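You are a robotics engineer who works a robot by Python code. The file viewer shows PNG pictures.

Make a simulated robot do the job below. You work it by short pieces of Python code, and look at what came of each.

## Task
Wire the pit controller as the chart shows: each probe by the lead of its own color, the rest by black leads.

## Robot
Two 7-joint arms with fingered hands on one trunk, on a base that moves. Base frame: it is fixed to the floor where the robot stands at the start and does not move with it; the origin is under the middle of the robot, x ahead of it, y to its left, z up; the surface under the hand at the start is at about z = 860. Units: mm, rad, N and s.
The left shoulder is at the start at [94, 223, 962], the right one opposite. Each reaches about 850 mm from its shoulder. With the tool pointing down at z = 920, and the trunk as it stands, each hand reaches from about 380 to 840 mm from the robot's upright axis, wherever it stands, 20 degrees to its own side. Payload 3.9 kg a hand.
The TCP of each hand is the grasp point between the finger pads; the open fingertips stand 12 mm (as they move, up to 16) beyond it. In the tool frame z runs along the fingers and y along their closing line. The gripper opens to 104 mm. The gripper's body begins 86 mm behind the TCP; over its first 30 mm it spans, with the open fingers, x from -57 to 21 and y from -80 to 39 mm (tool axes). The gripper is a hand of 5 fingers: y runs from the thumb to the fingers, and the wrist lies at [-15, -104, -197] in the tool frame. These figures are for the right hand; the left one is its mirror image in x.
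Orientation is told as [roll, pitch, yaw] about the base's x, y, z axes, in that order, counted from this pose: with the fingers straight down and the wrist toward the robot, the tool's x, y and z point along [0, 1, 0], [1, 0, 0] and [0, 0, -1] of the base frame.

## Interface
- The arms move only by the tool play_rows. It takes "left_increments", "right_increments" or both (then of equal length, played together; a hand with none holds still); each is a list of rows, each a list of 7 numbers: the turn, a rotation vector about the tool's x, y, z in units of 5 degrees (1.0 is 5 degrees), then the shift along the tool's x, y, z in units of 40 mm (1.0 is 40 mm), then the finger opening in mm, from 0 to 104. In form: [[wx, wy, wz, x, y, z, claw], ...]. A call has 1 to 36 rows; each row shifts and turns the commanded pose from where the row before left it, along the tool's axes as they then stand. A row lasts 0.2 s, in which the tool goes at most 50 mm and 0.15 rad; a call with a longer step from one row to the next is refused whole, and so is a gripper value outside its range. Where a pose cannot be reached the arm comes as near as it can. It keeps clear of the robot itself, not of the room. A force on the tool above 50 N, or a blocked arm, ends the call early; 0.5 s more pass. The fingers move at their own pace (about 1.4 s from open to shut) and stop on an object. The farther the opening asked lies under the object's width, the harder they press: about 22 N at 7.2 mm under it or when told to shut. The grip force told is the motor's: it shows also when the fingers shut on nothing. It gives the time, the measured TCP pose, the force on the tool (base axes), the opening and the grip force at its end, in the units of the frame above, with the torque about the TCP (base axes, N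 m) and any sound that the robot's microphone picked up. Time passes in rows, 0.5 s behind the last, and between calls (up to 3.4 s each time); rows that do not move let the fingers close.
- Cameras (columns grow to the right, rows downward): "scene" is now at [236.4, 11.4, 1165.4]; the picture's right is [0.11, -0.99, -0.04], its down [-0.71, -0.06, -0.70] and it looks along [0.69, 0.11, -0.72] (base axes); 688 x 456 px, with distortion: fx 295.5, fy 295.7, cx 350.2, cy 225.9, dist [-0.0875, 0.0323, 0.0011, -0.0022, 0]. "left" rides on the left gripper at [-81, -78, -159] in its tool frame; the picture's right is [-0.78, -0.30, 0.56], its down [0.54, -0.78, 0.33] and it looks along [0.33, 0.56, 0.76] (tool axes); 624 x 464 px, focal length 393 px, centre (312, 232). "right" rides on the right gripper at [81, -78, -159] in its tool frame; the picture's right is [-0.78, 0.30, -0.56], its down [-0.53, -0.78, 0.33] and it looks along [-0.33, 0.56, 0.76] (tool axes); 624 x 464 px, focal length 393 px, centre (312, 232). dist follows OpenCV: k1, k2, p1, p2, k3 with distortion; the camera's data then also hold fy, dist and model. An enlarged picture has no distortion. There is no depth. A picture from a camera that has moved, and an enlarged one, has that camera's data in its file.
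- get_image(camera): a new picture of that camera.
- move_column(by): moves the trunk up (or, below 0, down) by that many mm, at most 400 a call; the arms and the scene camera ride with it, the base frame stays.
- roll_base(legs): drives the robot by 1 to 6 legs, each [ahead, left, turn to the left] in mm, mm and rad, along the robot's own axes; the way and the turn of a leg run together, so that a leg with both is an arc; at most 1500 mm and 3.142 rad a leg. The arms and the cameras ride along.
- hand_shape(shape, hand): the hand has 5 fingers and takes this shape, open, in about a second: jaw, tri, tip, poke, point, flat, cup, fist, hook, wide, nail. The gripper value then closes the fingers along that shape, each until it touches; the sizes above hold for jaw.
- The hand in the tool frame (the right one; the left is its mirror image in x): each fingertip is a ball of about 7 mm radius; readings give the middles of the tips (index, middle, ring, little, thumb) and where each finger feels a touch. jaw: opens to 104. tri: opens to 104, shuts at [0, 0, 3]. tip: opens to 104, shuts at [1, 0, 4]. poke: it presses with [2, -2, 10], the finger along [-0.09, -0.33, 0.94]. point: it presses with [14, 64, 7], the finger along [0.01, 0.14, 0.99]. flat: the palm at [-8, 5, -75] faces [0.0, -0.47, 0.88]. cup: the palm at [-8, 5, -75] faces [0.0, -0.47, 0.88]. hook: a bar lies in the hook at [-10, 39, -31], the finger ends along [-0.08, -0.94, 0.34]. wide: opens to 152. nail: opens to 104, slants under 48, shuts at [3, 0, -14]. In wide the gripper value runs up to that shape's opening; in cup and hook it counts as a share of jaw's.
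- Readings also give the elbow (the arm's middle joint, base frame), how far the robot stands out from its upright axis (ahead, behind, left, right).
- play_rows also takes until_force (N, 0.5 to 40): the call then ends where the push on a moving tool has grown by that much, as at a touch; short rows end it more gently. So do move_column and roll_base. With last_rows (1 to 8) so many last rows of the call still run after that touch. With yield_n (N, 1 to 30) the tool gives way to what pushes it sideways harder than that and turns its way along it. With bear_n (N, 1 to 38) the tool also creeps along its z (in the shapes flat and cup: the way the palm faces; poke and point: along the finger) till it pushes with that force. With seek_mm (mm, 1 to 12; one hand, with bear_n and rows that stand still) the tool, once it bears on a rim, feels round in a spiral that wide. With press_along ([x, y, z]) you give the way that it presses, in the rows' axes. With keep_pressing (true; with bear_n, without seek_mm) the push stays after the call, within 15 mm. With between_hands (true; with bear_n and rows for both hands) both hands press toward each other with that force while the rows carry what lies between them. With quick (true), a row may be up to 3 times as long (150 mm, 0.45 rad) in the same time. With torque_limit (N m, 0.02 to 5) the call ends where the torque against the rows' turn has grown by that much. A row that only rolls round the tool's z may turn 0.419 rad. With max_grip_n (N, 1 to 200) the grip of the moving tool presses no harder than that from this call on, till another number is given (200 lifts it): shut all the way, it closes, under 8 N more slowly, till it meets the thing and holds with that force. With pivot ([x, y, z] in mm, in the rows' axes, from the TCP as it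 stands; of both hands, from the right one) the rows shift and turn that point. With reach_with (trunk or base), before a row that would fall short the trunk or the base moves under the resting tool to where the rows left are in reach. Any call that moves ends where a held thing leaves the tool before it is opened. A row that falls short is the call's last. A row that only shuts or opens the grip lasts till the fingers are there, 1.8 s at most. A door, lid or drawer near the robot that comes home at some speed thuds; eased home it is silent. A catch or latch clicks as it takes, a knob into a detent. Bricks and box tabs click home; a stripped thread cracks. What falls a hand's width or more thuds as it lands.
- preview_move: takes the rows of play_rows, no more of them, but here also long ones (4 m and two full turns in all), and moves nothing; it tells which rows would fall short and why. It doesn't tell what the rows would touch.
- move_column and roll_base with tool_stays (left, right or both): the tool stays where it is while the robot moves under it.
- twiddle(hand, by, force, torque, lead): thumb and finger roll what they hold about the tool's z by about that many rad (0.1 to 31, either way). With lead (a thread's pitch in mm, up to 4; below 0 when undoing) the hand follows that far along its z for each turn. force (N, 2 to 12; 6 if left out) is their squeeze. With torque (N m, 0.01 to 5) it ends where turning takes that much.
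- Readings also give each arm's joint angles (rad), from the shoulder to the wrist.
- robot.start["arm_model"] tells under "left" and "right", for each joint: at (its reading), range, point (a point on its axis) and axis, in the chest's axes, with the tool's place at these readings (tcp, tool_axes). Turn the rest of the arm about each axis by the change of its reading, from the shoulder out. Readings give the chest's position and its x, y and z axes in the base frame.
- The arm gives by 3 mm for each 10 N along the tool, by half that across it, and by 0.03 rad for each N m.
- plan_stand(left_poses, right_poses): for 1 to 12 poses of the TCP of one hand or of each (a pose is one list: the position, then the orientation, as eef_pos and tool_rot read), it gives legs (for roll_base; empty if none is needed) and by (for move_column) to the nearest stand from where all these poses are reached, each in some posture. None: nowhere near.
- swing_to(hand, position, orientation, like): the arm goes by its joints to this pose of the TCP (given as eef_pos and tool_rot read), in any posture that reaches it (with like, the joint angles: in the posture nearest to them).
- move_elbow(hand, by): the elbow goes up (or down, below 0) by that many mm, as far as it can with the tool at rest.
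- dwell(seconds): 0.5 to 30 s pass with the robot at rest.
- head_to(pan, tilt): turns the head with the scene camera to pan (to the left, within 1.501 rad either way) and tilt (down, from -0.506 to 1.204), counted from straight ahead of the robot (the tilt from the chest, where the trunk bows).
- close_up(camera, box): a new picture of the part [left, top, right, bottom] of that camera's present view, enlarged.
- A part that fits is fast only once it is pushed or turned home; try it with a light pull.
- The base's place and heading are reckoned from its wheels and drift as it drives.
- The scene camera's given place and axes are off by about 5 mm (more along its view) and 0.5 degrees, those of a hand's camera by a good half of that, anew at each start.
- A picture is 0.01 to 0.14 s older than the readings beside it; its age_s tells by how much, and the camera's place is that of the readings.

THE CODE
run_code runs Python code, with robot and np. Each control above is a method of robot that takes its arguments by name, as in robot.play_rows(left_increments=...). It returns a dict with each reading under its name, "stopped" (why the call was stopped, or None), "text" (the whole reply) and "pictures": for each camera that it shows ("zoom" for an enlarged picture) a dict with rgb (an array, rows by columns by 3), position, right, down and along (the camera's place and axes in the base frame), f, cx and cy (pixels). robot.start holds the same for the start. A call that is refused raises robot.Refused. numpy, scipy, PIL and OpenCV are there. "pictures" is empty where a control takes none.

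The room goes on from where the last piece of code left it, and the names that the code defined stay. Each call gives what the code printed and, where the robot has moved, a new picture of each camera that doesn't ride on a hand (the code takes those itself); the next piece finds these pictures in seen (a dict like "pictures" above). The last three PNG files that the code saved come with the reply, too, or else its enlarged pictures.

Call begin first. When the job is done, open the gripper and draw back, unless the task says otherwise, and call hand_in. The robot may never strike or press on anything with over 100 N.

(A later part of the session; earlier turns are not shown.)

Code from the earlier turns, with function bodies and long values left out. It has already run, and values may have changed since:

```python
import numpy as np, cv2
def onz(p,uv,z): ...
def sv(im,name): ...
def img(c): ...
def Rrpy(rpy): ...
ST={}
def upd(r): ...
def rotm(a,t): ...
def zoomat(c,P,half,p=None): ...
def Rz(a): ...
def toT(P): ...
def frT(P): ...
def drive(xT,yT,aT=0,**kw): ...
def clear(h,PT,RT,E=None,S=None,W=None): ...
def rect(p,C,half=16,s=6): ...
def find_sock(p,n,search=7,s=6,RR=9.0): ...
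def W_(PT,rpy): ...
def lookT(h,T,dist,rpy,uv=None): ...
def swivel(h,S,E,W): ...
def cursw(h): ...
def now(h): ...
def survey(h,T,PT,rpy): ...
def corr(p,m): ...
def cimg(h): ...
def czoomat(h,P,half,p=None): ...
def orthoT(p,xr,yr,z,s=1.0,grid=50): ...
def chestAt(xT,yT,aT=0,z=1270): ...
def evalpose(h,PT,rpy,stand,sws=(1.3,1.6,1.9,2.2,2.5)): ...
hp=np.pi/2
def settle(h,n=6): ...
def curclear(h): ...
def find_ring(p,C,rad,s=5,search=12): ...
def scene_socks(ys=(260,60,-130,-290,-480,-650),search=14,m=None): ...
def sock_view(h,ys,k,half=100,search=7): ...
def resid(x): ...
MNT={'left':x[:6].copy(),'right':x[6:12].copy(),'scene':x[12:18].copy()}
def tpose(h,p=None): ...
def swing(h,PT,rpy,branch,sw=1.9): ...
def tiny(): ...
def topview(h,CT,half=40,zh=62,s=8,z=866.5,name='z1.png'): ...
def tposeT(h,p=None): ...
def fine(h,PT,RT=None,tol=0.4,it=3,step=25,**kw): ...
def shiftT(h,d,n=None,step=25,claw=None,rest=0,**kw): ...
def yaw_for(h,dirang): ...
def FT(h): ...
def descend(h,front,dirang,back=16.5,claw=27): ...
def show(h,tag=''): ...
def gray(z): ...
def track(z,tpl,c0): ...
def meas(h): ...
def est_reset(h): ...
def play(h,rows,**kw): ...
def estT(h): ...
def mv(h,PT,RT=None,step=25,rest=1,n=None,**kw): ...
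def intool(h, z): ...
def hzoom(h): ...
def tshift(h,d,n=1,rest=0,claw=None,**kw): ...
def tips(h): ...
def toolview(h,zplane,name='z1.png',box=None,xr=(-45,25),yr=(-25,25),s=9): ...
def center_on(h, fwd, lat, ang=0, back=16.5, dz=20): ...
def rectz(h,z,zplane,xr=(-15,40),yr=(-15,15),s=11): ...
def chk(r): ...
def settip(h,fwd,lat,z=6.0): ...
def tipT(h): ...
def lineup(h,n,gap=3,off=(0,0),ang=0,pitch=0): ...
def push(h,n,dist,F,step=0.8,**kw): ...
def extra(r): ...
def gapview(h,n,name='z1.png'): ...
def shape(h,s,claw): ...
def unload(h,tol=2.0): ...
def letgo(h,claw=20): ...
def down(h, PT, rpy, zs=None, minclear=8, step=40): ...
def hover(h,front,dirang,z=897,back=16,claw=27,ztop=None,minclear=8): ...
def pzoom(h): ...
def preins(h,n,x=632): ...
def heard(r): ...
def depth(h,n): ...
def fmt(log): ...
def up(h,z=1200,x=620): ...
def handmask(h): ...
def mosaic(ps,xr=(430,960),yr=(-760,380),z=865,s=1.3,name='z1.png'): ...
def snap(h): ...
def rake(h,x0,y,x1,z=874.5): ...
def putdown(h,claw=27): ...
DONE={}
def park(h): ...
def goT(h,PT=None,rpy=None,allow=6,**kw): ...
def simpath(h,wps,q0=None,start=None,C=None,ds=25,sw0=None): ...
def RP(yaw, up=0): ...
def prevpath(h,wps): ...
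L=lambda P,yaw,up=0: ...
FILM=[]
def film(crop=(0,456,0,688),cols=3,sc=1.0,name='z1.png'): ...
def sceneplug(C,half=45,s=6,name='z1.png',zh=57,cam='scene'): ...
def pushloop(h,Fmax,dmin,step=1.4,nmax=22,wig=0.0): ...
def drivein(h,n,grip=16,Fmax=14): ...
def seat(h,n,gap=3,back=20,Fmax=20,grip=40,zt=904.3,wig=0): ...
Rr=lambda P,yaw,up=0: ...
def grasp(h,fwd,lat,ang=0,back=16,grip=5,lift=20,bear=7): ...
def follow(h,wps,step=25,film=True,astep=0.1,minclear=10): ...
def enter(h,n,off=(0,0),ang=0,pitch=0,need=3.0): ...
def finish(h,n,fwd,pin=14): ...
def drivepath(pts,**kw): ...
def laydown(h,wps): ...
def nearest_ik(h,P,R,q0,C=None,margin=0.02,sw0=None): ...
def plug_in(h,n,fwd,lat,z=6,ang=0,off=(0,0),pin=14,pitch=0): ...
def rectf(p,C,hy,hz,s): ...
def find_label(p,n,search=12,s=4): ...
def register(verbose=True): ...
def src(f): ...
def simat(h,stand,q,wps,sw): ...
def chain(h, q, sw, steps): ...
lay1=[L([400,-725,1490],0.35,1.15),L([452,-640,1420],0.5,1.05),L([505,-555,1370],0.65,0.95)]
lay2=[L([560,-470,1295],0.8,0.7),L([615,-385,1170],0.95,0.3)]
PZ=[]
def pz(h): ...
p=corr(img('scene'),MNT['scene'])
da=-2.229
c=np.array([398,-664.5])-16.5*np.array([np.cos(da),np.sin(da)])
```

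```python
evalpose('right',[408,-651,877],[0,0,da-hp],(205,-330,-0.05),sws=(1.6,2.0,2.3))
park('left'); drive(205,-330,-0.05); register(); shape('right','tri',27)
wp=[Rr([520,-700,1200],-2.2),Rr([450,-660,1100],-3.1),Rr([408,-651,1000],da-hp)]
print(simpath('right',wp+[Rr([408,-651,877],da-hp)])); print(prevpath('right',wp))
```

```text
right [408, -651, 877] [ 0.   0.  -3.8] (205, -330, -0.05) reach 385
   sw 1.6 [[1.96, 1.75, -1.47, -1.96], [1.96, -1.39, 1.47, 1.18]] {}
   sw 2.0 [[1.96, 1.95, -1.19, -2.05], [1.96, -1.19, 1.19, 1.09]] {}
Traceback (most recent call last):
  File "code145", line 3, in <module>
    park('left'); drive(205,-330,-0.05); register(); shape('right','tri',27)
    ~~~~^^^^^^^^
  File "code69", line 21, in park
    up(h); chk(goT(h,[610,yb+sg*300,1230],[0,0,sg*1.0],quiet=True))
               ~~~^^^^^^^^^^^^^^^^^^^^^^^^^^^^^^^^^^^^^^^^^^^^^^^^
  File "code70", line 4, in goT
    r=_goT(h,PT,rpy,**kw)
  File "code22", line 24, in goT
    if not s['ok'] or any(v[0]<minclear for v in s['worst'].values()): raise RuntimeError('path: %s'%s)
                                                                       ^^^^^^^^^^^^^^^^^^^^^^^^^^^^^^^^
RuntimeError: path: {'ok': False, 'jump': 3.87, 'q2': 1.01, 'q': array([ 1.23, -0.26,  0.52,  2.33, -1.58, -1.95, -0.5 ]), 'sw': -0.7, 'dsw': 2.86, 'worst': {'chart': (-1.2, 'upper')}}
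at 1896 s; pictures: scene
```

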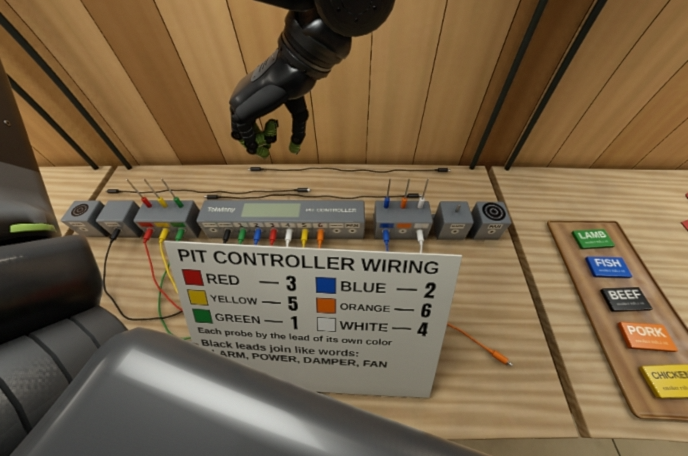

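```python
goT('left',[690,-150,1230],[0,0,1.0]); drive(195,-325,-0.05); register(); shape('right','tri',27); now('left'); now('right')
wp=[Rr([520,-700,1200],-2.2),Rr([450,-660,1100],-3.1),Rr([408,-651,1000],da-hp)]
print(simpath('right',wp+[Rr([408,-651,877],da-hp)])); print(prevpath('right',wp))
```

```text
left T [ 691.1 -149.8 1227.8] rpy [0.003, 0.004, 1.005] F [-1.  -0.8 -0.1] w 25.6 g 0.0 sw 1.86 q [ 2.5   0.97 -2.19  2.05 -1.58  1.91 -1.  ] {}
base T [ 197.81 -325.79    0.  ] -0.052 stop None []
reg n=32 shift [ 0.41 -1.25 -2.35] rms 0.08 base [ 198. -326.    0.]
left T [ 589.8    6.9 1228.4] rpy [0.003, 0.002, 1.268] F [ 1.1  0.6 -0.5] w 25.6 g 0.1 sw 1.86 q [ 2.5   0.97 -2.19  2.05 -1.58  1.92 -1.  ] {}
right T [ 556.9 -651.4 1230.5] rpy [-0.007, 0.002, -1.056] F [-0.3  0.9  0.1] w 27.9 g 0.1 sw 1.92 q [ 2.54  0.92 -2.17  2.14 -1.58  1.77 -1.16] {}
{'ok': True, 'jump': 0.13, 'q2': 1.3, 'q': array([ 1.31,  1.24, -1.94,  1.9 , -1.22,  1.25,  1.08]), 'sw': 1.91, 'dsw': 0.15, 'worst': {'chart': (79.0, 'h11'), 'table': (17.0, 'h0')}}
every row is in reach
at 1902 s; pictures: scene, 3743_zoom.png, 3744_zoom.png, 3745_zoom.png
```

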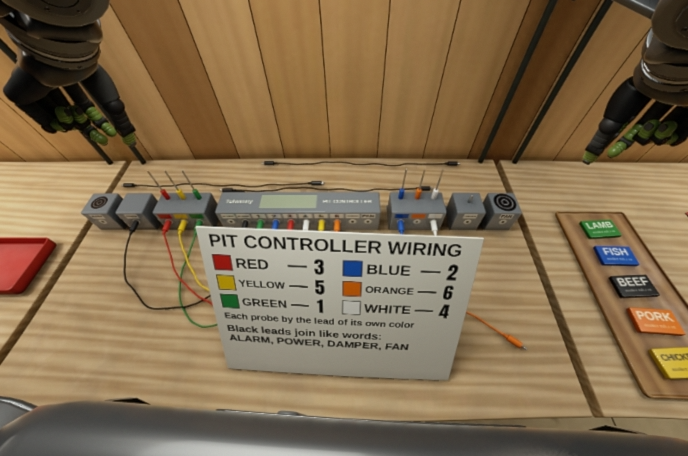

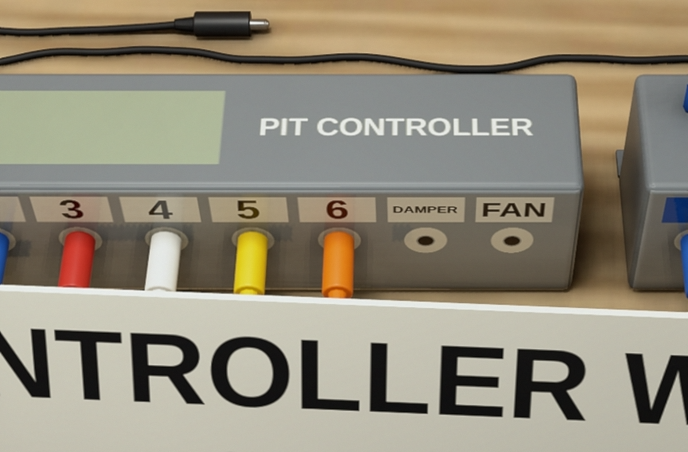

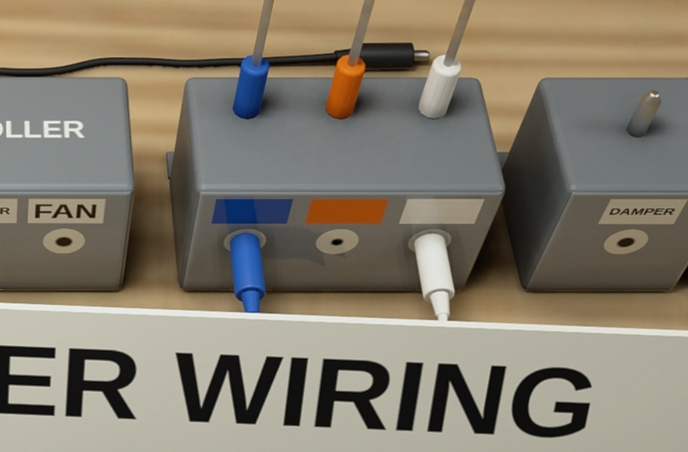

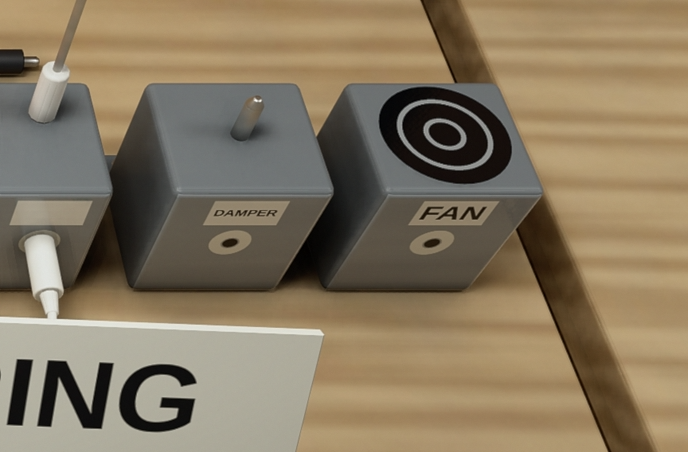

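```python
h='right'
follow(h,wp,step=40,film=False,astep=0.14)
_=hover(h,[398,-664.5],da)
```

```text
at [ 408. -652. 1001.] t 1908.2 tz [5.8, 10.4, 6.4]
right T [ 407.5 -651.4  897.3] rpy [0.0, -0.003, 2.484] F [0.4 0.2 0. ] w 27.9 g 0.1 sw 1.95 q [ 1.58  1.25 -2.17  1.97 -1.15  1.24  1.1 ] {'table': (37.4, 'h0')}
at 1911 s; pictures: scene, z1.png
```

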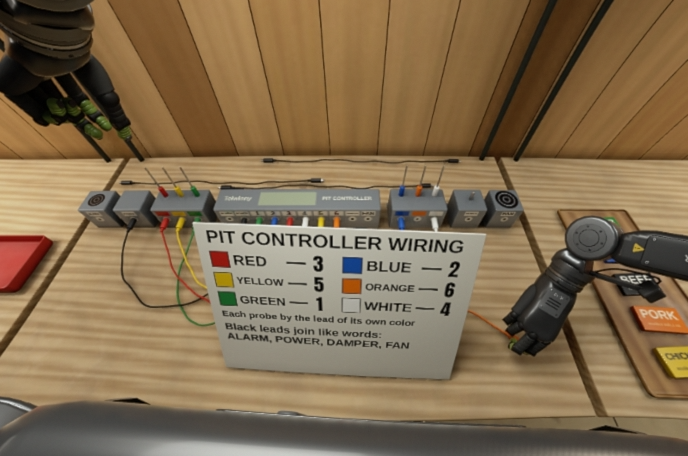

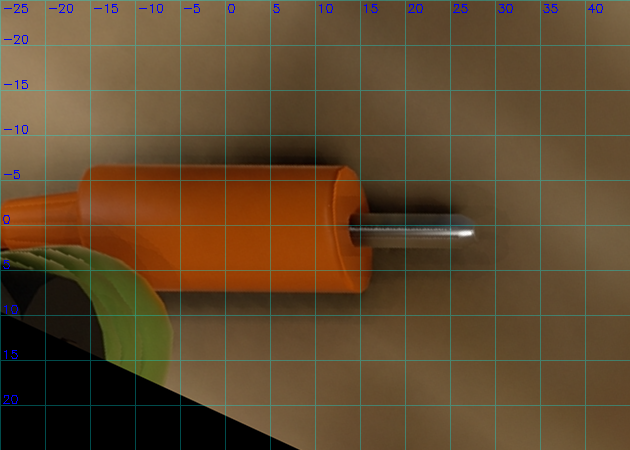

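```python
car=[Rr([440,-640,960],-3.6),Rr([540,-600,1030],-2.7),Rr([600,-530,1060],-1.9),Rr([625,-485,1020],-hp)]
s=simpath(h,car+[Rr([632,-482,906],-hp)]); print(s); assert s['ok']
grasp(h,13.8,-1.5,0.005,back=16.5,lift=20); t0=ST['time_s']
FILM.clear(); follow(h,car,step=25); film(cols=2,sc=0.8,name='z2.png')
preins(h,'orange'); print(ST['time_s']-t0)
```

```text
{'ok': True, 'jump': 0.09, 'q2': 1.2, 'q': array([ 1.55,  0.23, -2.06,  1.51, -1.76,  1.69, -0.3 ]), 'sw': 1.94, 'dsw': 0.03, 'worst': {'chart': (43.7, 'fore'), 'box': (32.0, 'h3'), 'needle': (34.8, 'h23'), 'table': (46.0, 'h0')}}
touch z 871.9 [-0.3 -1.4  7.7]
  tips [8.9, 8.3, 2.9] [-8.7, 8.6, 3.3] [-0.1, -14.4, 3.3] touch [[9.3, 4.3, 4.2], [-8.0, 3.8, 3.8], None, None, [-0.4, -7.8, 4.0]] w 5.6 g 5.3 F [0.1 0.3 0.5]
  at [ 626. -484. 1020.] t 1926.0 tz [5.3, 5.2, 5.2]
right T [ 633.1 -481.6  906.2] rpy [0.003, 0.003, -1.568] F [ 0.2  0.1 -0.1] w 4.1 g 5.4 sw 1.99 q [ 1.57  0.22 -2.11  1.52 -1.74  1.64 -0.28] {'chart': (48.1, 'fore'), 'box': (30.9, 'h3'), 'needle': (35.4, 'h23'), 'table': (46.1, 'h0')}
  tips [8.9, 8.3, 2.9] [-7.8, 9.0, 3.6] [-0.6, -14.4, 4.3] touch [[9.1, 4.5, 5.5], [-7.9, 4.2, 4.9], None, None, [-0.5, -8.2, 5.0]] w 4.1 g 5.4 F [ 0.2  0.1 -0.1]
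11.5
at 1929 s; pictures: scene, z2.png, z1.png
```

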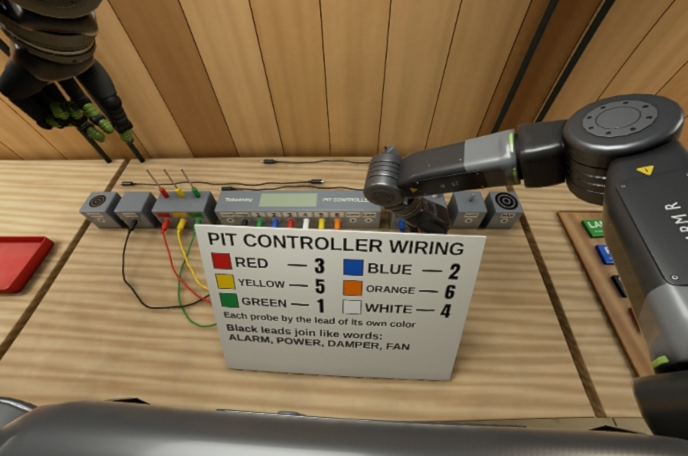

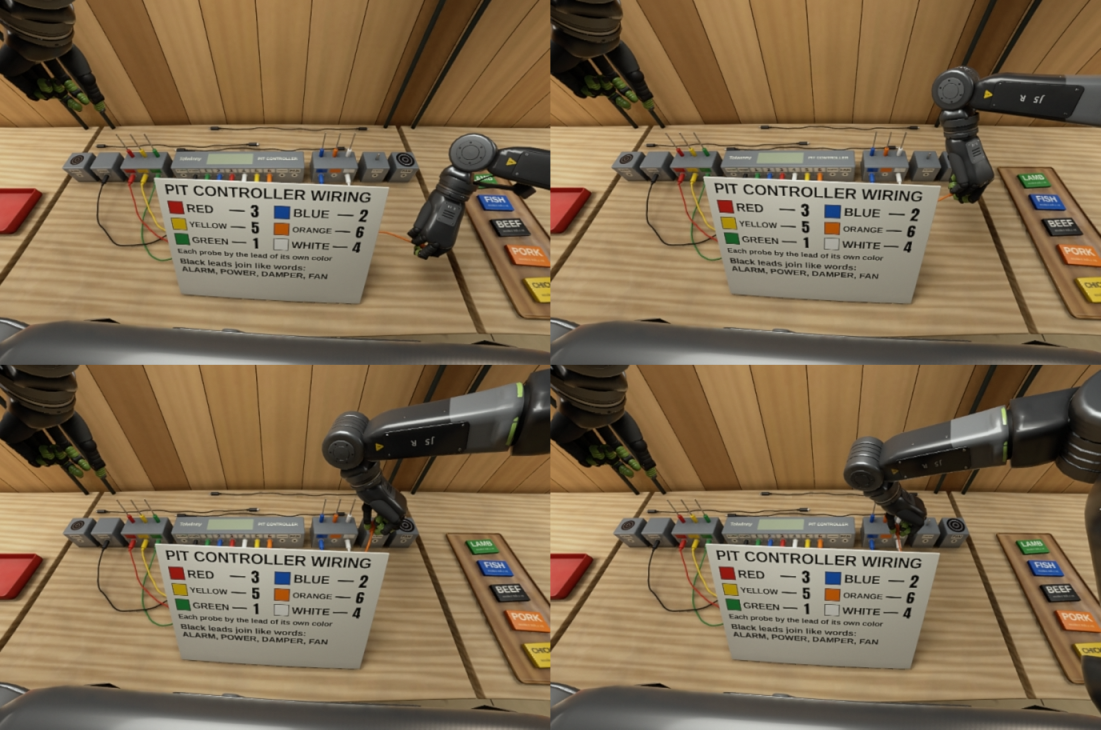

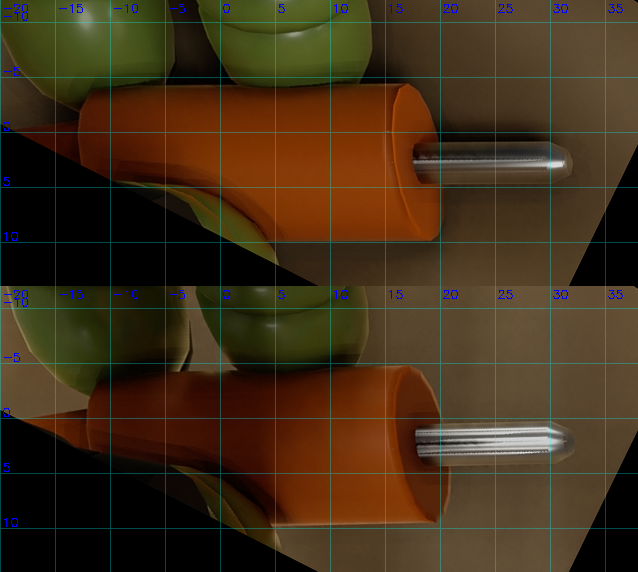

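```python
r=plug_in('right','orange',32.0,2.4,z=5.8,ang=-0.01); print(r)
```

```text
enter orange (0, 0) -0.9:-1 -0.5:0 1.1:-1 1.5:-2 2.0:-3 2.9:-5 [-4.7 -1.   0.7]
  >> ['heard: snap']
  push 27.6:-2,0,0 27.0:-5,1,1 25.2:-7,-0,1 25.4:-7,-1,1 23.8:-10,0,0 22.3:-13,-0,1 19.9:-9,1,1 19.5:-11,-0,-1 18.2:-13,1,1 snap 3
3
at 1952 s; pictures: scene, z1.png
```

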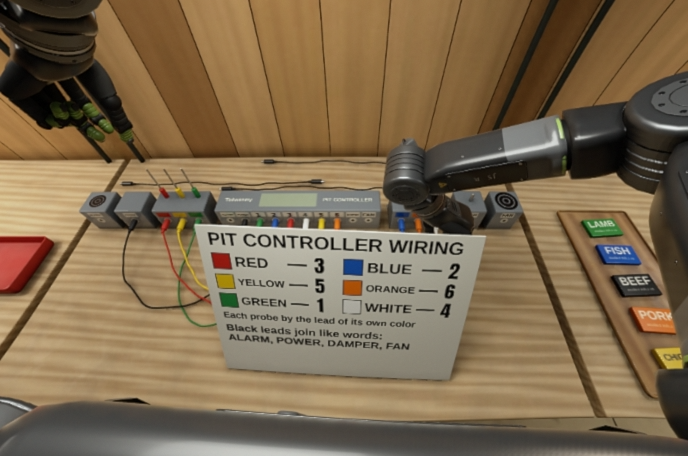

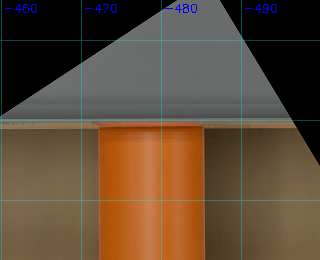

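```python
goT('right',[620,-500,1100],[0,0,-hp],quiet=True,minclear=5); a=snap('right'); sv(a[1]['rgb'],'z2.png')
up('right'); shape('right','tri',27); goT('right',[570,-660,1230],[0,0,-1.1])
drive(222,-364,-0.305); register(); now('left')
p=corr(img('scene'),MNT['scene'])
ims=[]
for yc in (-550,-260,30):
    z=corr(zoomat('scene',frT([850,yc,865.7]),90,p),MNT['scene'])
    ims.append(orthoT(z,(780,960),(yc-145,yc+145),865.7,1.8,20))
sv(np.hstack(ims[::-1]),'z1.png')
```

```text
right T [ 569.  -659.9 1230.6] rpy [-0.005, 0.0, -1.097] F [-0.4  1.1  0.6] w 28.5 g 0.0 sw 1.91 q [ 2.53  0.91 -2.17  2.08 -1.59  1.78 -1.16] {}
base T [ 217.89 -364.72    0.  ] -0.302 stop None []
reg n=28 shift [-0.46  1.95  3.67] rms 0.08 base [ 218. -365.    0.]
left T [ 685.5 -141.7 1228.1] rpy [0.002, 0.003, 1.011] F [ 0.  -0.4  0.4] w 25.6 g 0.1 sw 1.87 q [ 2.51  0.96 -2.19  2.04 -1.57  1.92 -1.01] {}
at 1962 s; pictures: scene, z2.png, z1.png
```

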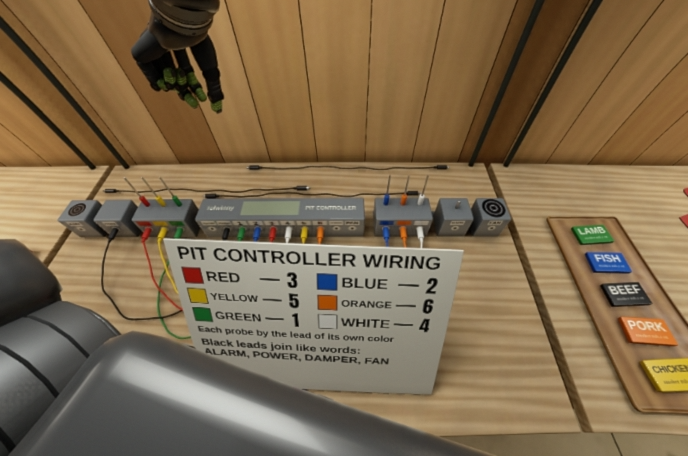

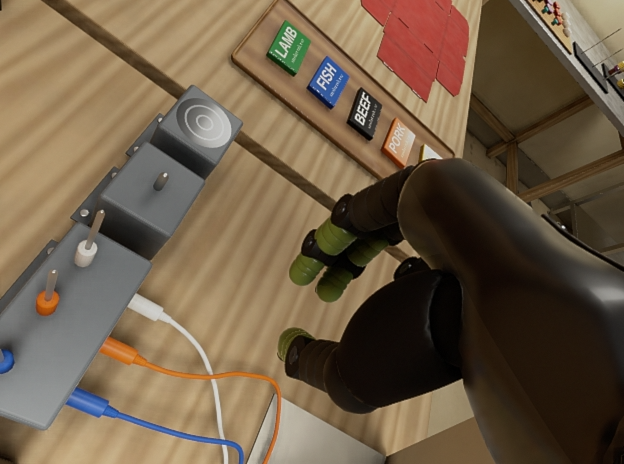

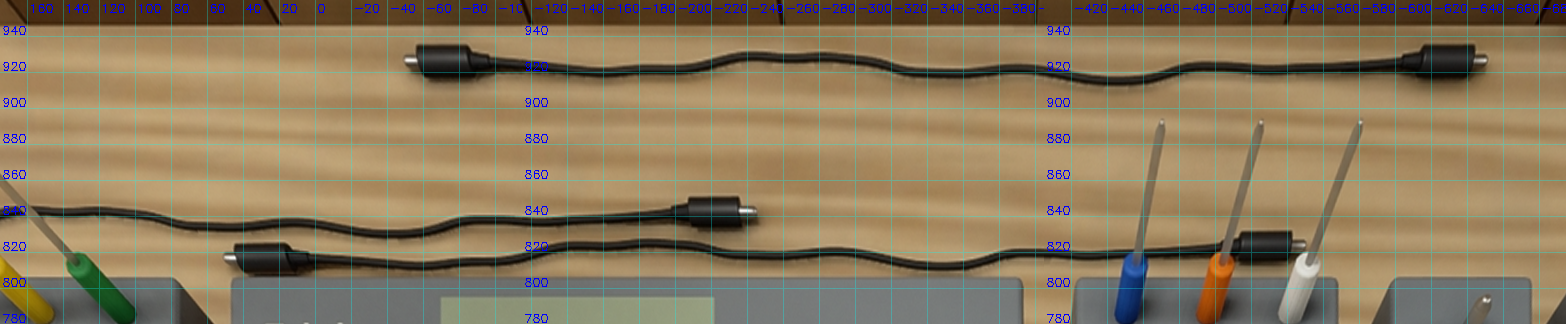

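```python
h='left'; shape(h,'tri',21)
follow(h,[L([760,-200,1200],0.5),L([846,-218.5,1150],0)],step=40,film=False,astep=0.14)
down(h,[846,-218.5,897],[0,0,0]); mv(h,[846,-218.5,897],Rrpy([0,0,0]),rest=2); now(h); tips(h)
_=toolview(h,estT(h)[0][2]-865.7,yr=(-25,40))
```

```text
at [ 846. -219. 1149.] t 1966.9 tz [4.7, 3.0]
left T [ 845.9 -218.5  896.5] rpy [0.002, -0.006, 0.004] F [-0.5 -0.3  1.1] w 22.6 g 0.1 sw 2.03 q [ 1.59  0.84 -2.16  1.54 -2.35  0.78 -1.61] {'chart': (77.3, 'upper'), 'box': (57.5, 'h14'), 'table': (36.7, 'h1'), 'wall': (62.3, 'h3')}
  tips [-8.8, 17.7, 4.0] [8.2, 17.5, 3.4] [0.4, -18.0, 3.3] touch [[-1.6, 6.2, 4.7], None, None, None, [-2.0, -6.2, 3.0]] w 22.6 g 0.1 F [-0.5 -0.3  1.1]
at 1972 s; pictures: scene, z1.png
```

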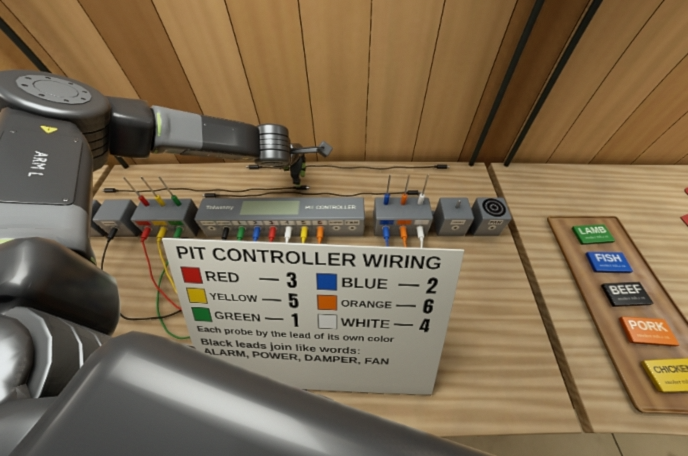

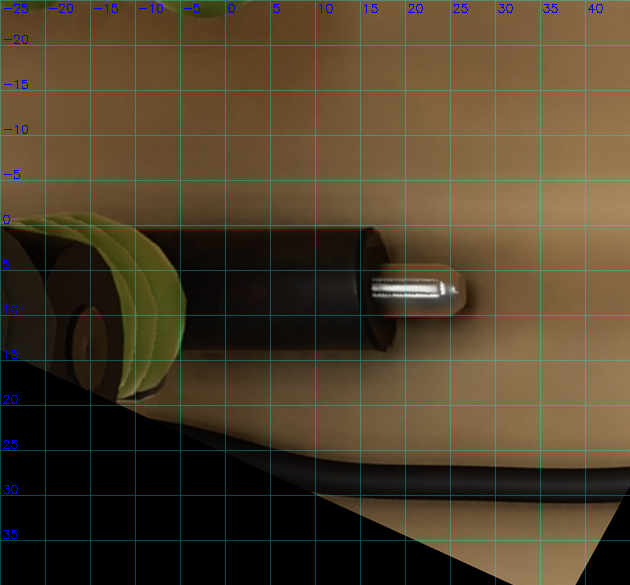

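```python
R0=Rrpy([0,0,0]); P=estT(h)[0]
mv(h,[P[0]-2.5,P[1],888],R0,rest=0); r=mv(h,[P[0]-2.5,P[1],875.5],R0,step=3,until_force=3,rest=1); print(r['stopped']); now(h)
r=mv(h,[P[0]+6,P[1],875.5],R0,step=2,until_force=3,rest=1); print(r['stopped'])
mv(h,[P[0]+3,P[1],877],R0,rest=2); now(h); tips(h)
_=toolview(h,estT(h)[0][2]-865.7,yr=(-25,35))
```

```text
None
left T [ 842.1 -218.8  874.8] rpy [0.003, 0.002, -0.001] F [ 0.1 -0.4 -0.4] w 22.6 g 0.0 sw 2.04 q [ 1.54  0.83 -2.16  1.52 -2.39  0.76 -1.58] {'chart': (68.8, 'upper'), 'box': (53.2, 'h14'), 'table': (14.7, 'h1'), 'wall': (65.9, 'h2')}
None
left T [ 849.5 -218.7  877. ] rpy [0.003, 0.002, -0.001] F [0.5 0.5 1. ] w 22.7 g 0.1 sw 2.04 q [ 1.54  0.82 -2.15  1.49 -2.37  0.75 -1.61] {'chart': (68.2, 'upper'), 'box': (59.1, 'h20'), 'table': (16.9, 'h1'), 'wall': (58.5, 'h2')}
  tips [-8.8, 17.7, 4.0] [8.2, 17.5, 3.4] [0.4, -18.0, 3.3] touch [[-1.6, 6.2, 4.7], None, None, None, [-2.0, -6.2, 3.0]] w 22.7 g 0.1 F [0.5 0.5 1. ]
at 1977 s; pictures: scene, z1.png
```

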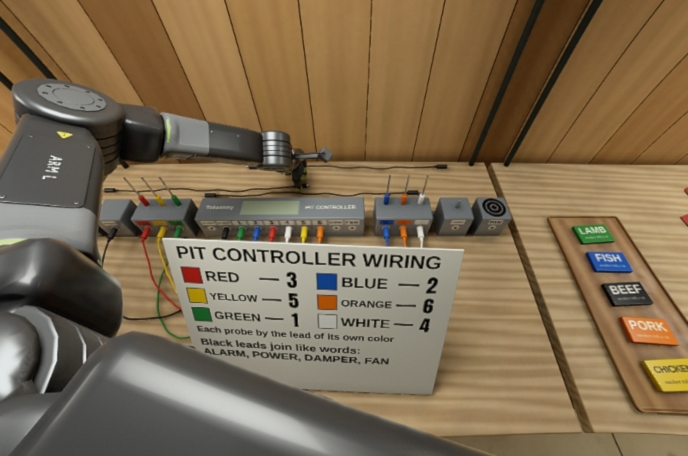

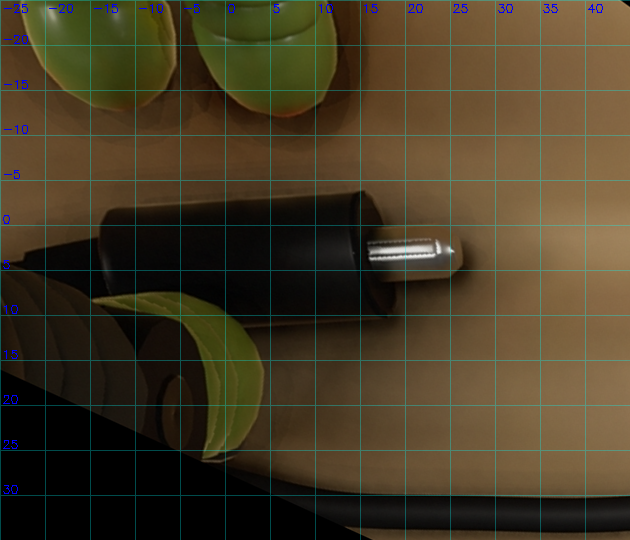

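```python
lift=[L([849,-219,960],0),L([850,-215,1200],0.4,0.4),L([855,-200,1400],1.1,1.0),L([875,-180,1560],hp,1.4)]
s=simpath(h,lift); print(s); assert s['ok']
def carry_right(n,fwd,lat,ang,lift):
    global PZ,t0
    h='left'; FILM.clear(); PZ=[]
    grasp(h,fwd,lat,ang,back=16.5,lift=20); t0=ST['time_s']; pz(h)
    assert 1.5<ST[h+'_gripper_width']<9, ST[h+'_gripper_width']
    follow(h,lift,step=38,film=True,astep=0.12); pz(h)
    drivepath([(-60,-364,-1.2)]); pz(h)
    follow(h,lay1[:1],step=14,film=False); upd(robot.head_to(pan=0.75,tilt=0.95)); FILM.append(img('scene')['rgb'])
    follow(h,[(lay1[0][0]-[0,0,42],lay1[0][1])],step=8); follow(h,lay1[1:],step=25); pz(h)
    drivepath([(-60,-364,-0.305)],tool_stays=h)
    follow(h,lay2,step=25); pz(h)
    drivepath([(222,-364,-0.305)],tool_stays=h); register()
    film(cols=5,sc=0.45,name='z2.png')
    preins(h,n); pz(h); print('held for',ST['time_s']-t0)
    sv(np.vstack([np.hstack(PZ[:3]),np.hstack(PZ[3:6])]),'z3.png')
carry_right('cDAMPER',16.2,0.2,-0.05,lift)
```

```text
{'ok': True, 'jump': 0.12, 'q2': 0.93, 'q': array([ 2.55,  0.57, -2.12,  1.38, -2.26,  1.65, -0.32]), 'sw': 2.04, 'dsw': 0.03, 'worst': {'chart': (78.3, 'upper'), 'box': (61.6, 'h14'), 'table': (37.7, 'h1'), 'wall': (58.6, 'h2'), 'lamp': (36.7, 'h23')}}
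touch z 872.0 [2.1 0.7 8.3]
  tips [-8.6, 9.6, 4.5] [7.8, 10.0, 3.1] [0.2, -12.7, 3.0] touch [[-8.5, 5.1, 5.6], [8.4, 4.0, 3.6], None, None, [-0.8, -7.8, 3.6]] w 5.8 g 4.7 F [-1.   0.6  0.6]
  at [ 874. -183. 1560.] t 1990.0 tz [5.0, 5.0, 5.1]
base T [ -56. -363.    0.] -1.196 t 1995.6 []
  at [ 399. -724. 1491.] t 1998.3 tz [4.6, 5.7, 6.3]
  at [ 401. -723. 1448.] t 2002.1 tz [4.7, 5.6, 6.1]
Traceback (most recent call last):
  File "code153", line 12, in carry_right
    follow(h,[(lay1[0][0]-[0,0,42],lay1[0][1])],step=8); follow(h,lay1[1:],step=25); pz(h)
                                                         ~~~~~~^^^^^^^^^^^^^^^^^^^^
  File "code99", line 12, in follow
    chk(goT(h,toT(P),RtoT(R),step=step,astep=astep,quiet=True,allow=25,minclear=minclear))
        ~~~^^^^^^^^^^^^^^^^^^^^^^^^^^^^^^^^^^^^^^^^^^^^^^^^^^^^^^^^^^^^^^^^^^^^^^^^^^^^^^
  File "code70", line 4, in goT
    r=_goT(h,PT,rpy,**kw)
  File "code22", line 24, in goT
    if not s['ok'] or any(v[0]<minclear for v in s['worst'].values()): raise RuntimeError('path: %s'%s)
                                                                       ^^^^^^^^^^^^^^^^^^^^^^^^^^^^^^^^
RuntimeError: path: {'ok': False, 'jump': 3.87, 'q2': 1.12, 'q': array([ 1.29, -0.01,  0.31,  2.18, -1.1 , -1.96,  0.7 ]), 'sw': -0.4, 'dsw': 2.1, 'worst': {}}
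at 2005 s; pictures: scene, 3939_zoom.png, 3952_zoom.png, 3954_zoom.png
```

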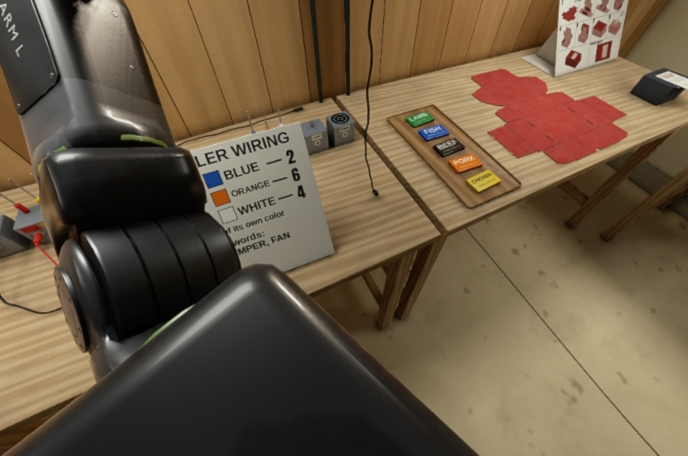

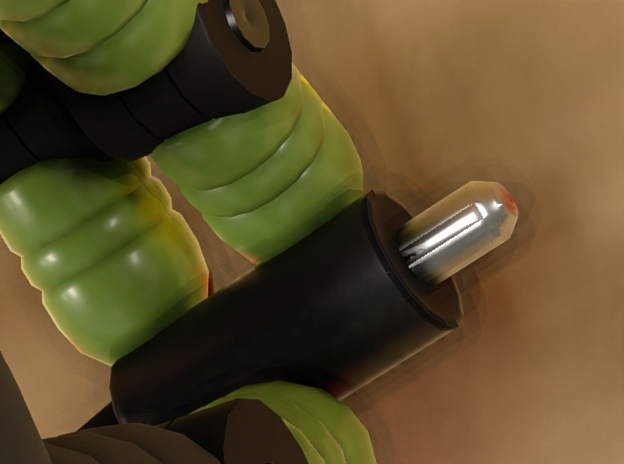

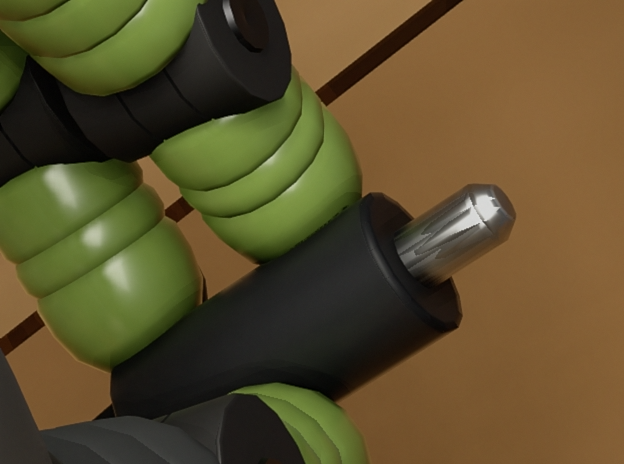

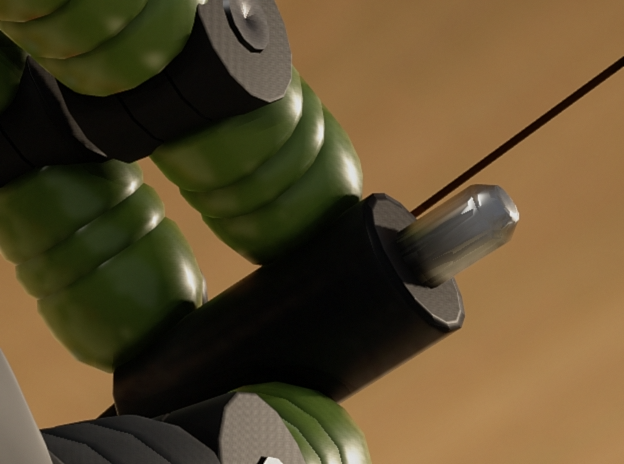

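```python
h='left'
drivepath([(-60,-364,-0.305)],tool_stays=h); pz(h)
follow(h,lay1[2:]+lay2,step=25); pz(h)
drivepath([(222,-364,-0.305)],tool_stays=h); register()
film(cols=5,sc=0.45,name='z2.png')
preins(h,'cDAMPER'); pz(h); print('held for',ST['time_s']-t0)
sv(np.vstack([np.hstack(PZ[:3]),np.hstack(PZ[3:6])]),'z3.png')
```

```text
base T [ -56. -363.    0.] -0.315 t 2012.6 []
  at [ 613. -383. 1169.] t 2019.3 tz [5.7, 6.5, 6.9]
base T [ 219. -361.    0.] -0.315 t 2025.4 []
reg n=23 shift [ 1.9  -2.16 -2.39] rms 0.08 base [ 217. -360.    0.]
left T [ 631.8 -320.7  906.5] rpy [0.002, 0.004, 1.569] F [-0.7 -0.4 -0.8] w 3.1 g 5.0 sw 2.10 q [ 1.65  0.29 -2.22  1.69 -1.49  1.57  0.09] {'chart': (67.5, 'h11'), 'box': (32.1, 'h3'), 'needle': (31.4, 'h23'), 'table': (46.4, 'h1')}
  tips [-9.3, 8.8, 5.1] [9.0, 8.8, 4.0] [-0.4, -11.0, 2.7] touch [[-9.2, 5.1, 5.9], [8.8, 4.1, 6.0], None, None, [-0.3, -6.8, 5.6]] w 3.1 g 5.0 F [-0.7 -0.4 -0.8]
held for 49.700000000000045
at 2032 s; pictures: scene, z2.png, z1.png, z3.png
```

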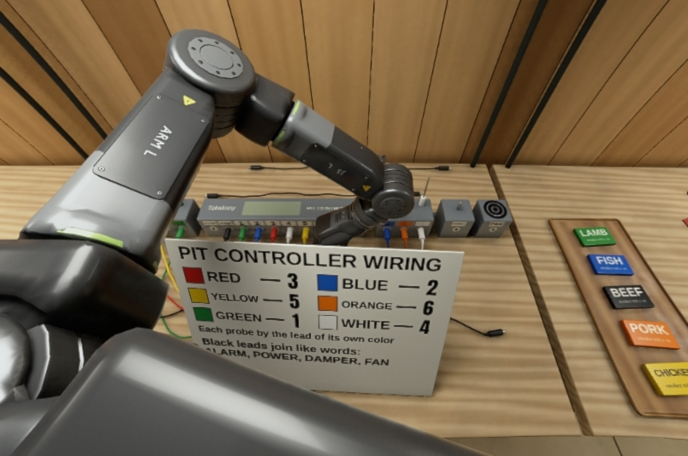

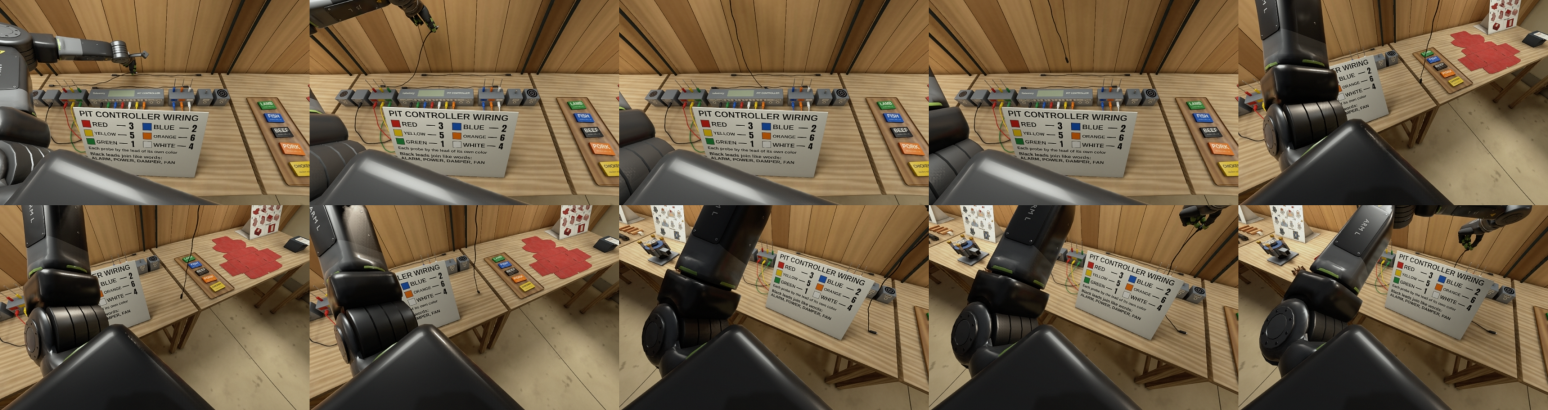

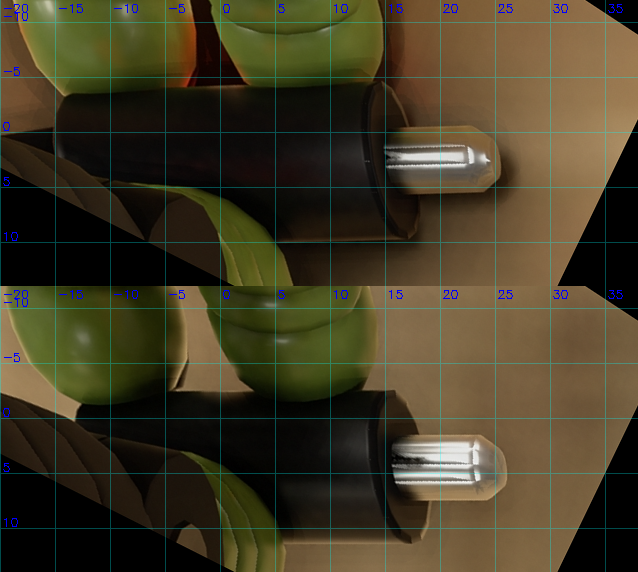

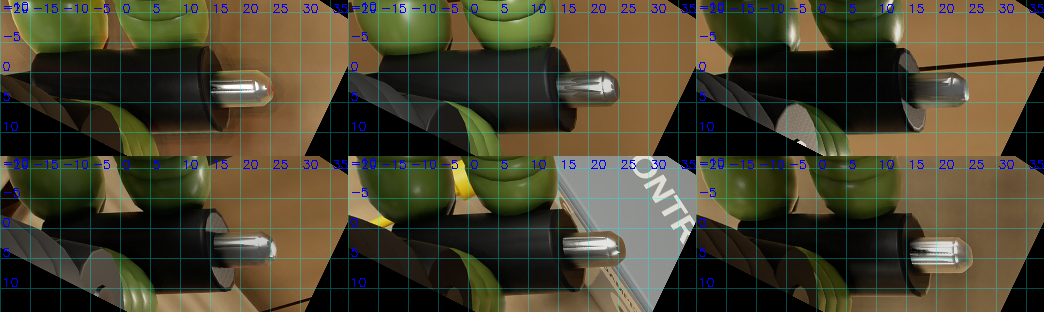

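```python
r=plug_in('left','cDAMPER',25.1,3.4,z=8.2,ang=0.0,pin=10,pitch=0.05); print(r)
```

```text
enter cDAMPER (0, 0) -0.3:0 -0.2:-1 1.5:-2 2.0:-3 2.5:-4 [-4.2  0.2  0.4]
  push 18.6:-2,1,2 18.4:-4,0,1 17.8:-5,-1,2 16.6:-8,-0,1 snap 0
  >> ['stopped in row 3 (left hand): the held thing left the tool; the commanded pose is now the measured one']
  >> ['stopped in row 2 (left hand): the held thing left the tool; the commanded pose is now the measured one']
  tips [-0.9, 6.6, 2.6] [8.7, -3.6, -53.9] [-1.2, -3.0, 1.9] touch [[-16.6, 19.8, -25.0], None, None, None, None] w 1.9 g 13.2 F [-0.5 -0.6  1.1]
  push 23.1:-0,1,0 20.9:1,-0,1 20.3:-1,1,0 18.2:-1,1,1 16.1:-2,2,0 15.7:0,0,-0 13.9:1,0,-0 12.8:-1,-1,0 12.4:-1,-0,0 11.5:-3,-0,0 snap 0
0
at 2080 s; pictures: scene, z1.png
```

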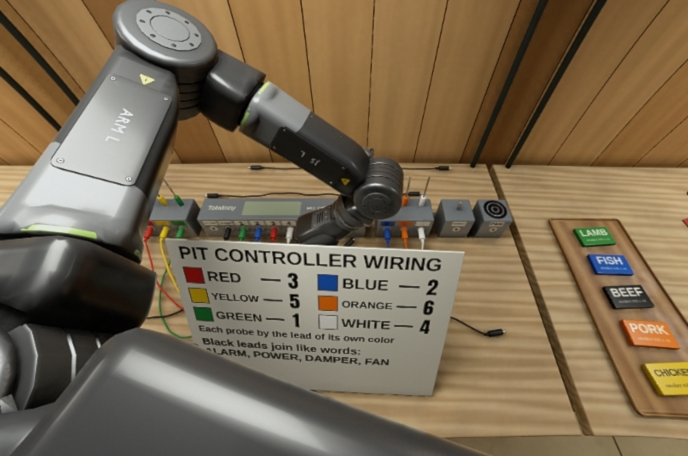

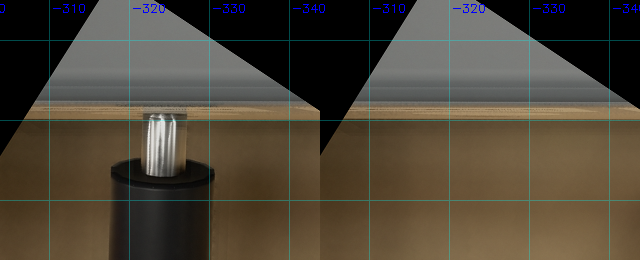

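```python
h='left'; shape(h,'tri',27)
goT(h,[600,-270,1010],[0,0,hp],quiet=True); a=snap(h); sv(a[1]['rgb'],'z2.png')
z=corr(zoomat(h,frT([635,-324,866]),130,corr(img(h),MNT[h])),MNT[h]); sv(orthoT(z,(560,700),(-400,-250),865.7,4.5,10),'z1.png')
```

```text
at 2084 s; pictures: scene, z2.png, z1.png
```

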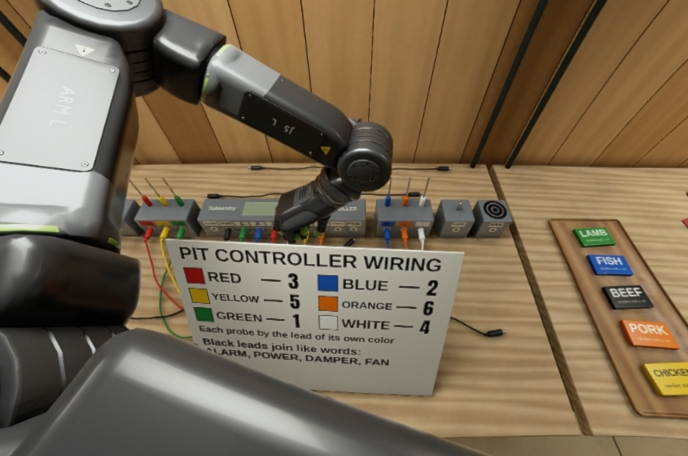

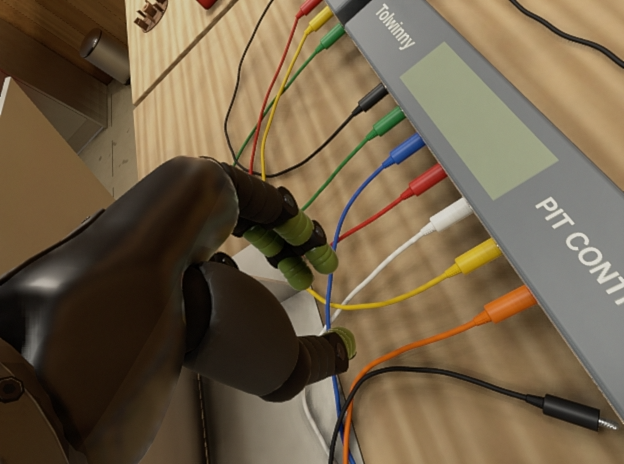

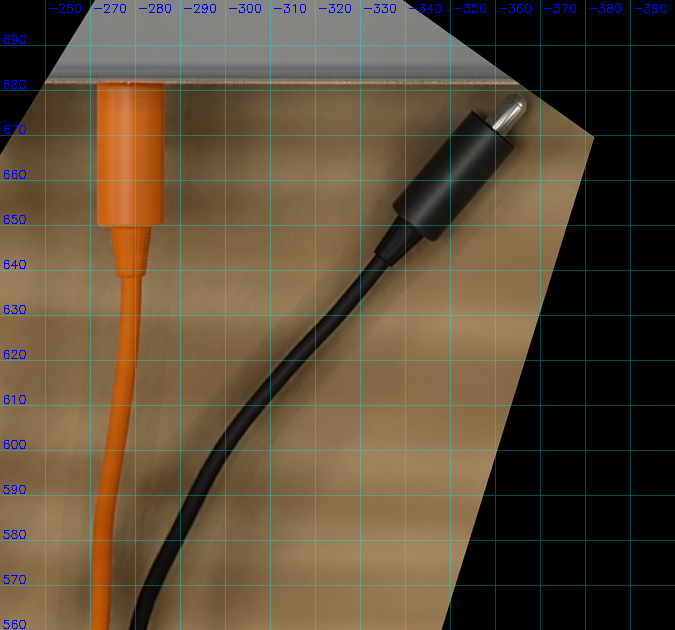

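```python
shape(h,'tip',23); rpy=[0,0,1.3]; R=Rrpy(rpy)
goT(h,[645,-347,965],rpy,quiet=True,minclear=3); mv(h,[654,-347,940],R,rest=1)
r=mv(h,[654,-347,895],R,step=5,until_force=3,rest=2); print(r['stopped']); now(h); tips(h)
_=toolview(h,estT(h)[0][2]-865.7)
```

```text
None
left T [ 653.3 -348.2  892.9] rpy [-0.003, -0.001, 1.305] F [ 0.2 -0.2  0.3] w 20.4 g 0.1 sw 2.10 q [ 1.62  0.22 -2.22  1.63 -1.64  1.57 -0.11] {'chart': (77.6, 'h22'), 'box': (1.1, 'h3'), 'needle': (10.0, 'h23'), 'table': (32.9, 'h0')}
  tips [-0.4, 18.4, 4.4] [9.1, -4.5, -47.6] [0.2, -20.4, 3.8] touch [[-9.6, 17.9, -32.2], None, None, None, None] w 20.4 g 0.1 F [ 0.2 -0.2  0.3]
at 2093 s; pictures: scene, z1.png
```

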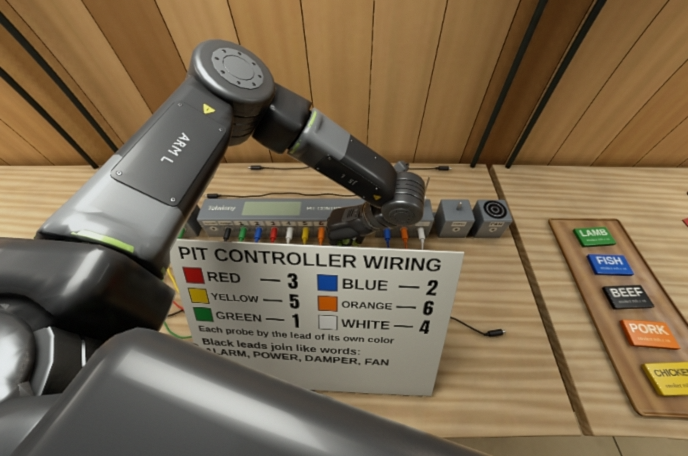

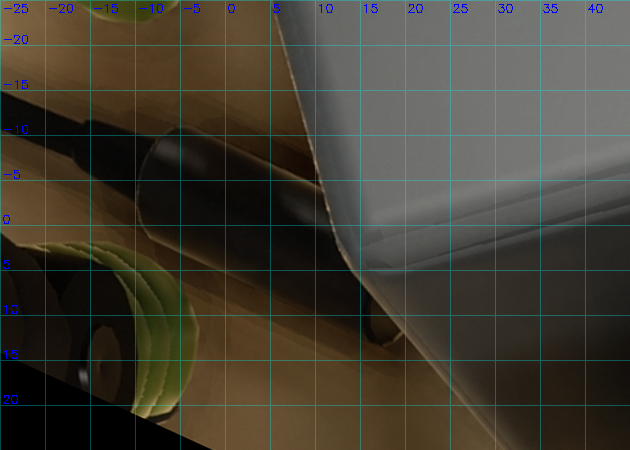

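```python
P,R=estT(h); P=P+R@np.array([0.3,2.4,0]); Rl=rotm([0,1,0],-0.2)@R
print({k:v for k,v in clear(h,np.array([P[0],P[1],872.]),Rl).items() if v[0]<60})
mv(h,[P[0]+0.8,P[1],890],Rl,n=3,rest=1)
r=mv(h,[P[0]+0.8,P[1],876],Rl,step=3,until_force=3,rest=1); print(r['stopped']); now(h); tips(h)
if not r['stopped']:
    r=shiftT(h,[0,0,-5],n=5,until_force=2.5); print(r['stopped'], estT(h)[0])
    tshift(h,[0,0,0],n=4,claw=0,max_grip_n=5); tips(h)
    shiftT(h,[0,0,3],n=1)
    P=estT(h)[0]; r=mv(h,[P[0]-18,P[1]+3,P[2]],rotm([0,1,0],-0.2)@Rrpy([0,0,1.4]),step=4,rest=0)
    r=mv(h,[622,-338,P[2]+1],Rrpy([0,0,hp]),step=4,rest=1); now(h); tips(h)
sv(rectz(h,pzoom(h),6,xr=(-20,38),yr=(-12,14)),'z1.png')
```

```text
{'chart': (37.8, 'h22'), 'box': (4.9, 'h1'), 'needle': (24.9, 'h23'), 'table': (11.7, 'h0')}
None
left T [ 654.9 -344.7  876.7] rpy [-0.195, -0.051, 1.306] F [-0.1  0.3 -0.3] w 20.4 g 0.0 sw 2.00 q [ 1.52  0.23 -2.18  1.7  -1.88  1.66  0.11] {'chart': (38.6, 'h22'), 'box': (4.3, 'h1'), 'needle': (26.5, 'h23'), 'table': (16.3, 'h0')}
  tips [-0.4, 18.4, 4.4] [9.1, -4.5, -47.6] [0.2, -20.4, 3.8] touch [[-9.6, 17.9, -32.2], None, None, None, None] w 20.4 g 0.0 F [-0.1  0.3 -0.3]
stopped in row 4 (left hand): the force on the tool changed by as much as was asked; the commanded pose now lies on the row's line, as far along as the tool got [ 654.72 -345.94  873.9 ]
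  tips [-1.4, 9.4, 5.2] [8.9, -3.2, -54.8] [-0.7, -13.0, 2.5] touch [[2.1, 5.3, 5.3], None, None, None, [-1.3, -7.3, 6.0]] w 3.7 g 5.3 F [0.2 0.3 1.8]
left T [ 623.1 -337.3  878. ] rpy [-0.004, -0.006, 1.569] F [-0.1 -0.5  0.4] w 2.9 g 5.2 sw 1.90 q [ 1.48  0.29 -2.07  1.63 -1.63  1.7   0.12] {'chart': (49.3, 'upper'), 'box': (41.0, 'h3'), 'needle': (3.7, 'h23'), 'table': (18.1, 'h0')}
  tips [-0.9, 8.5, 4.8] [9.0, -2.8, -56.3] [-0.3, -11.1, 2.5] touch [[0.3, 2.4, 6.3], None, None, None, [-1.1, -7.1, 5.5]] w 2.9 g 5.2 F [-0.1 -0.5  0.4]
at 2102 s; pictures: scene, z1.png
```

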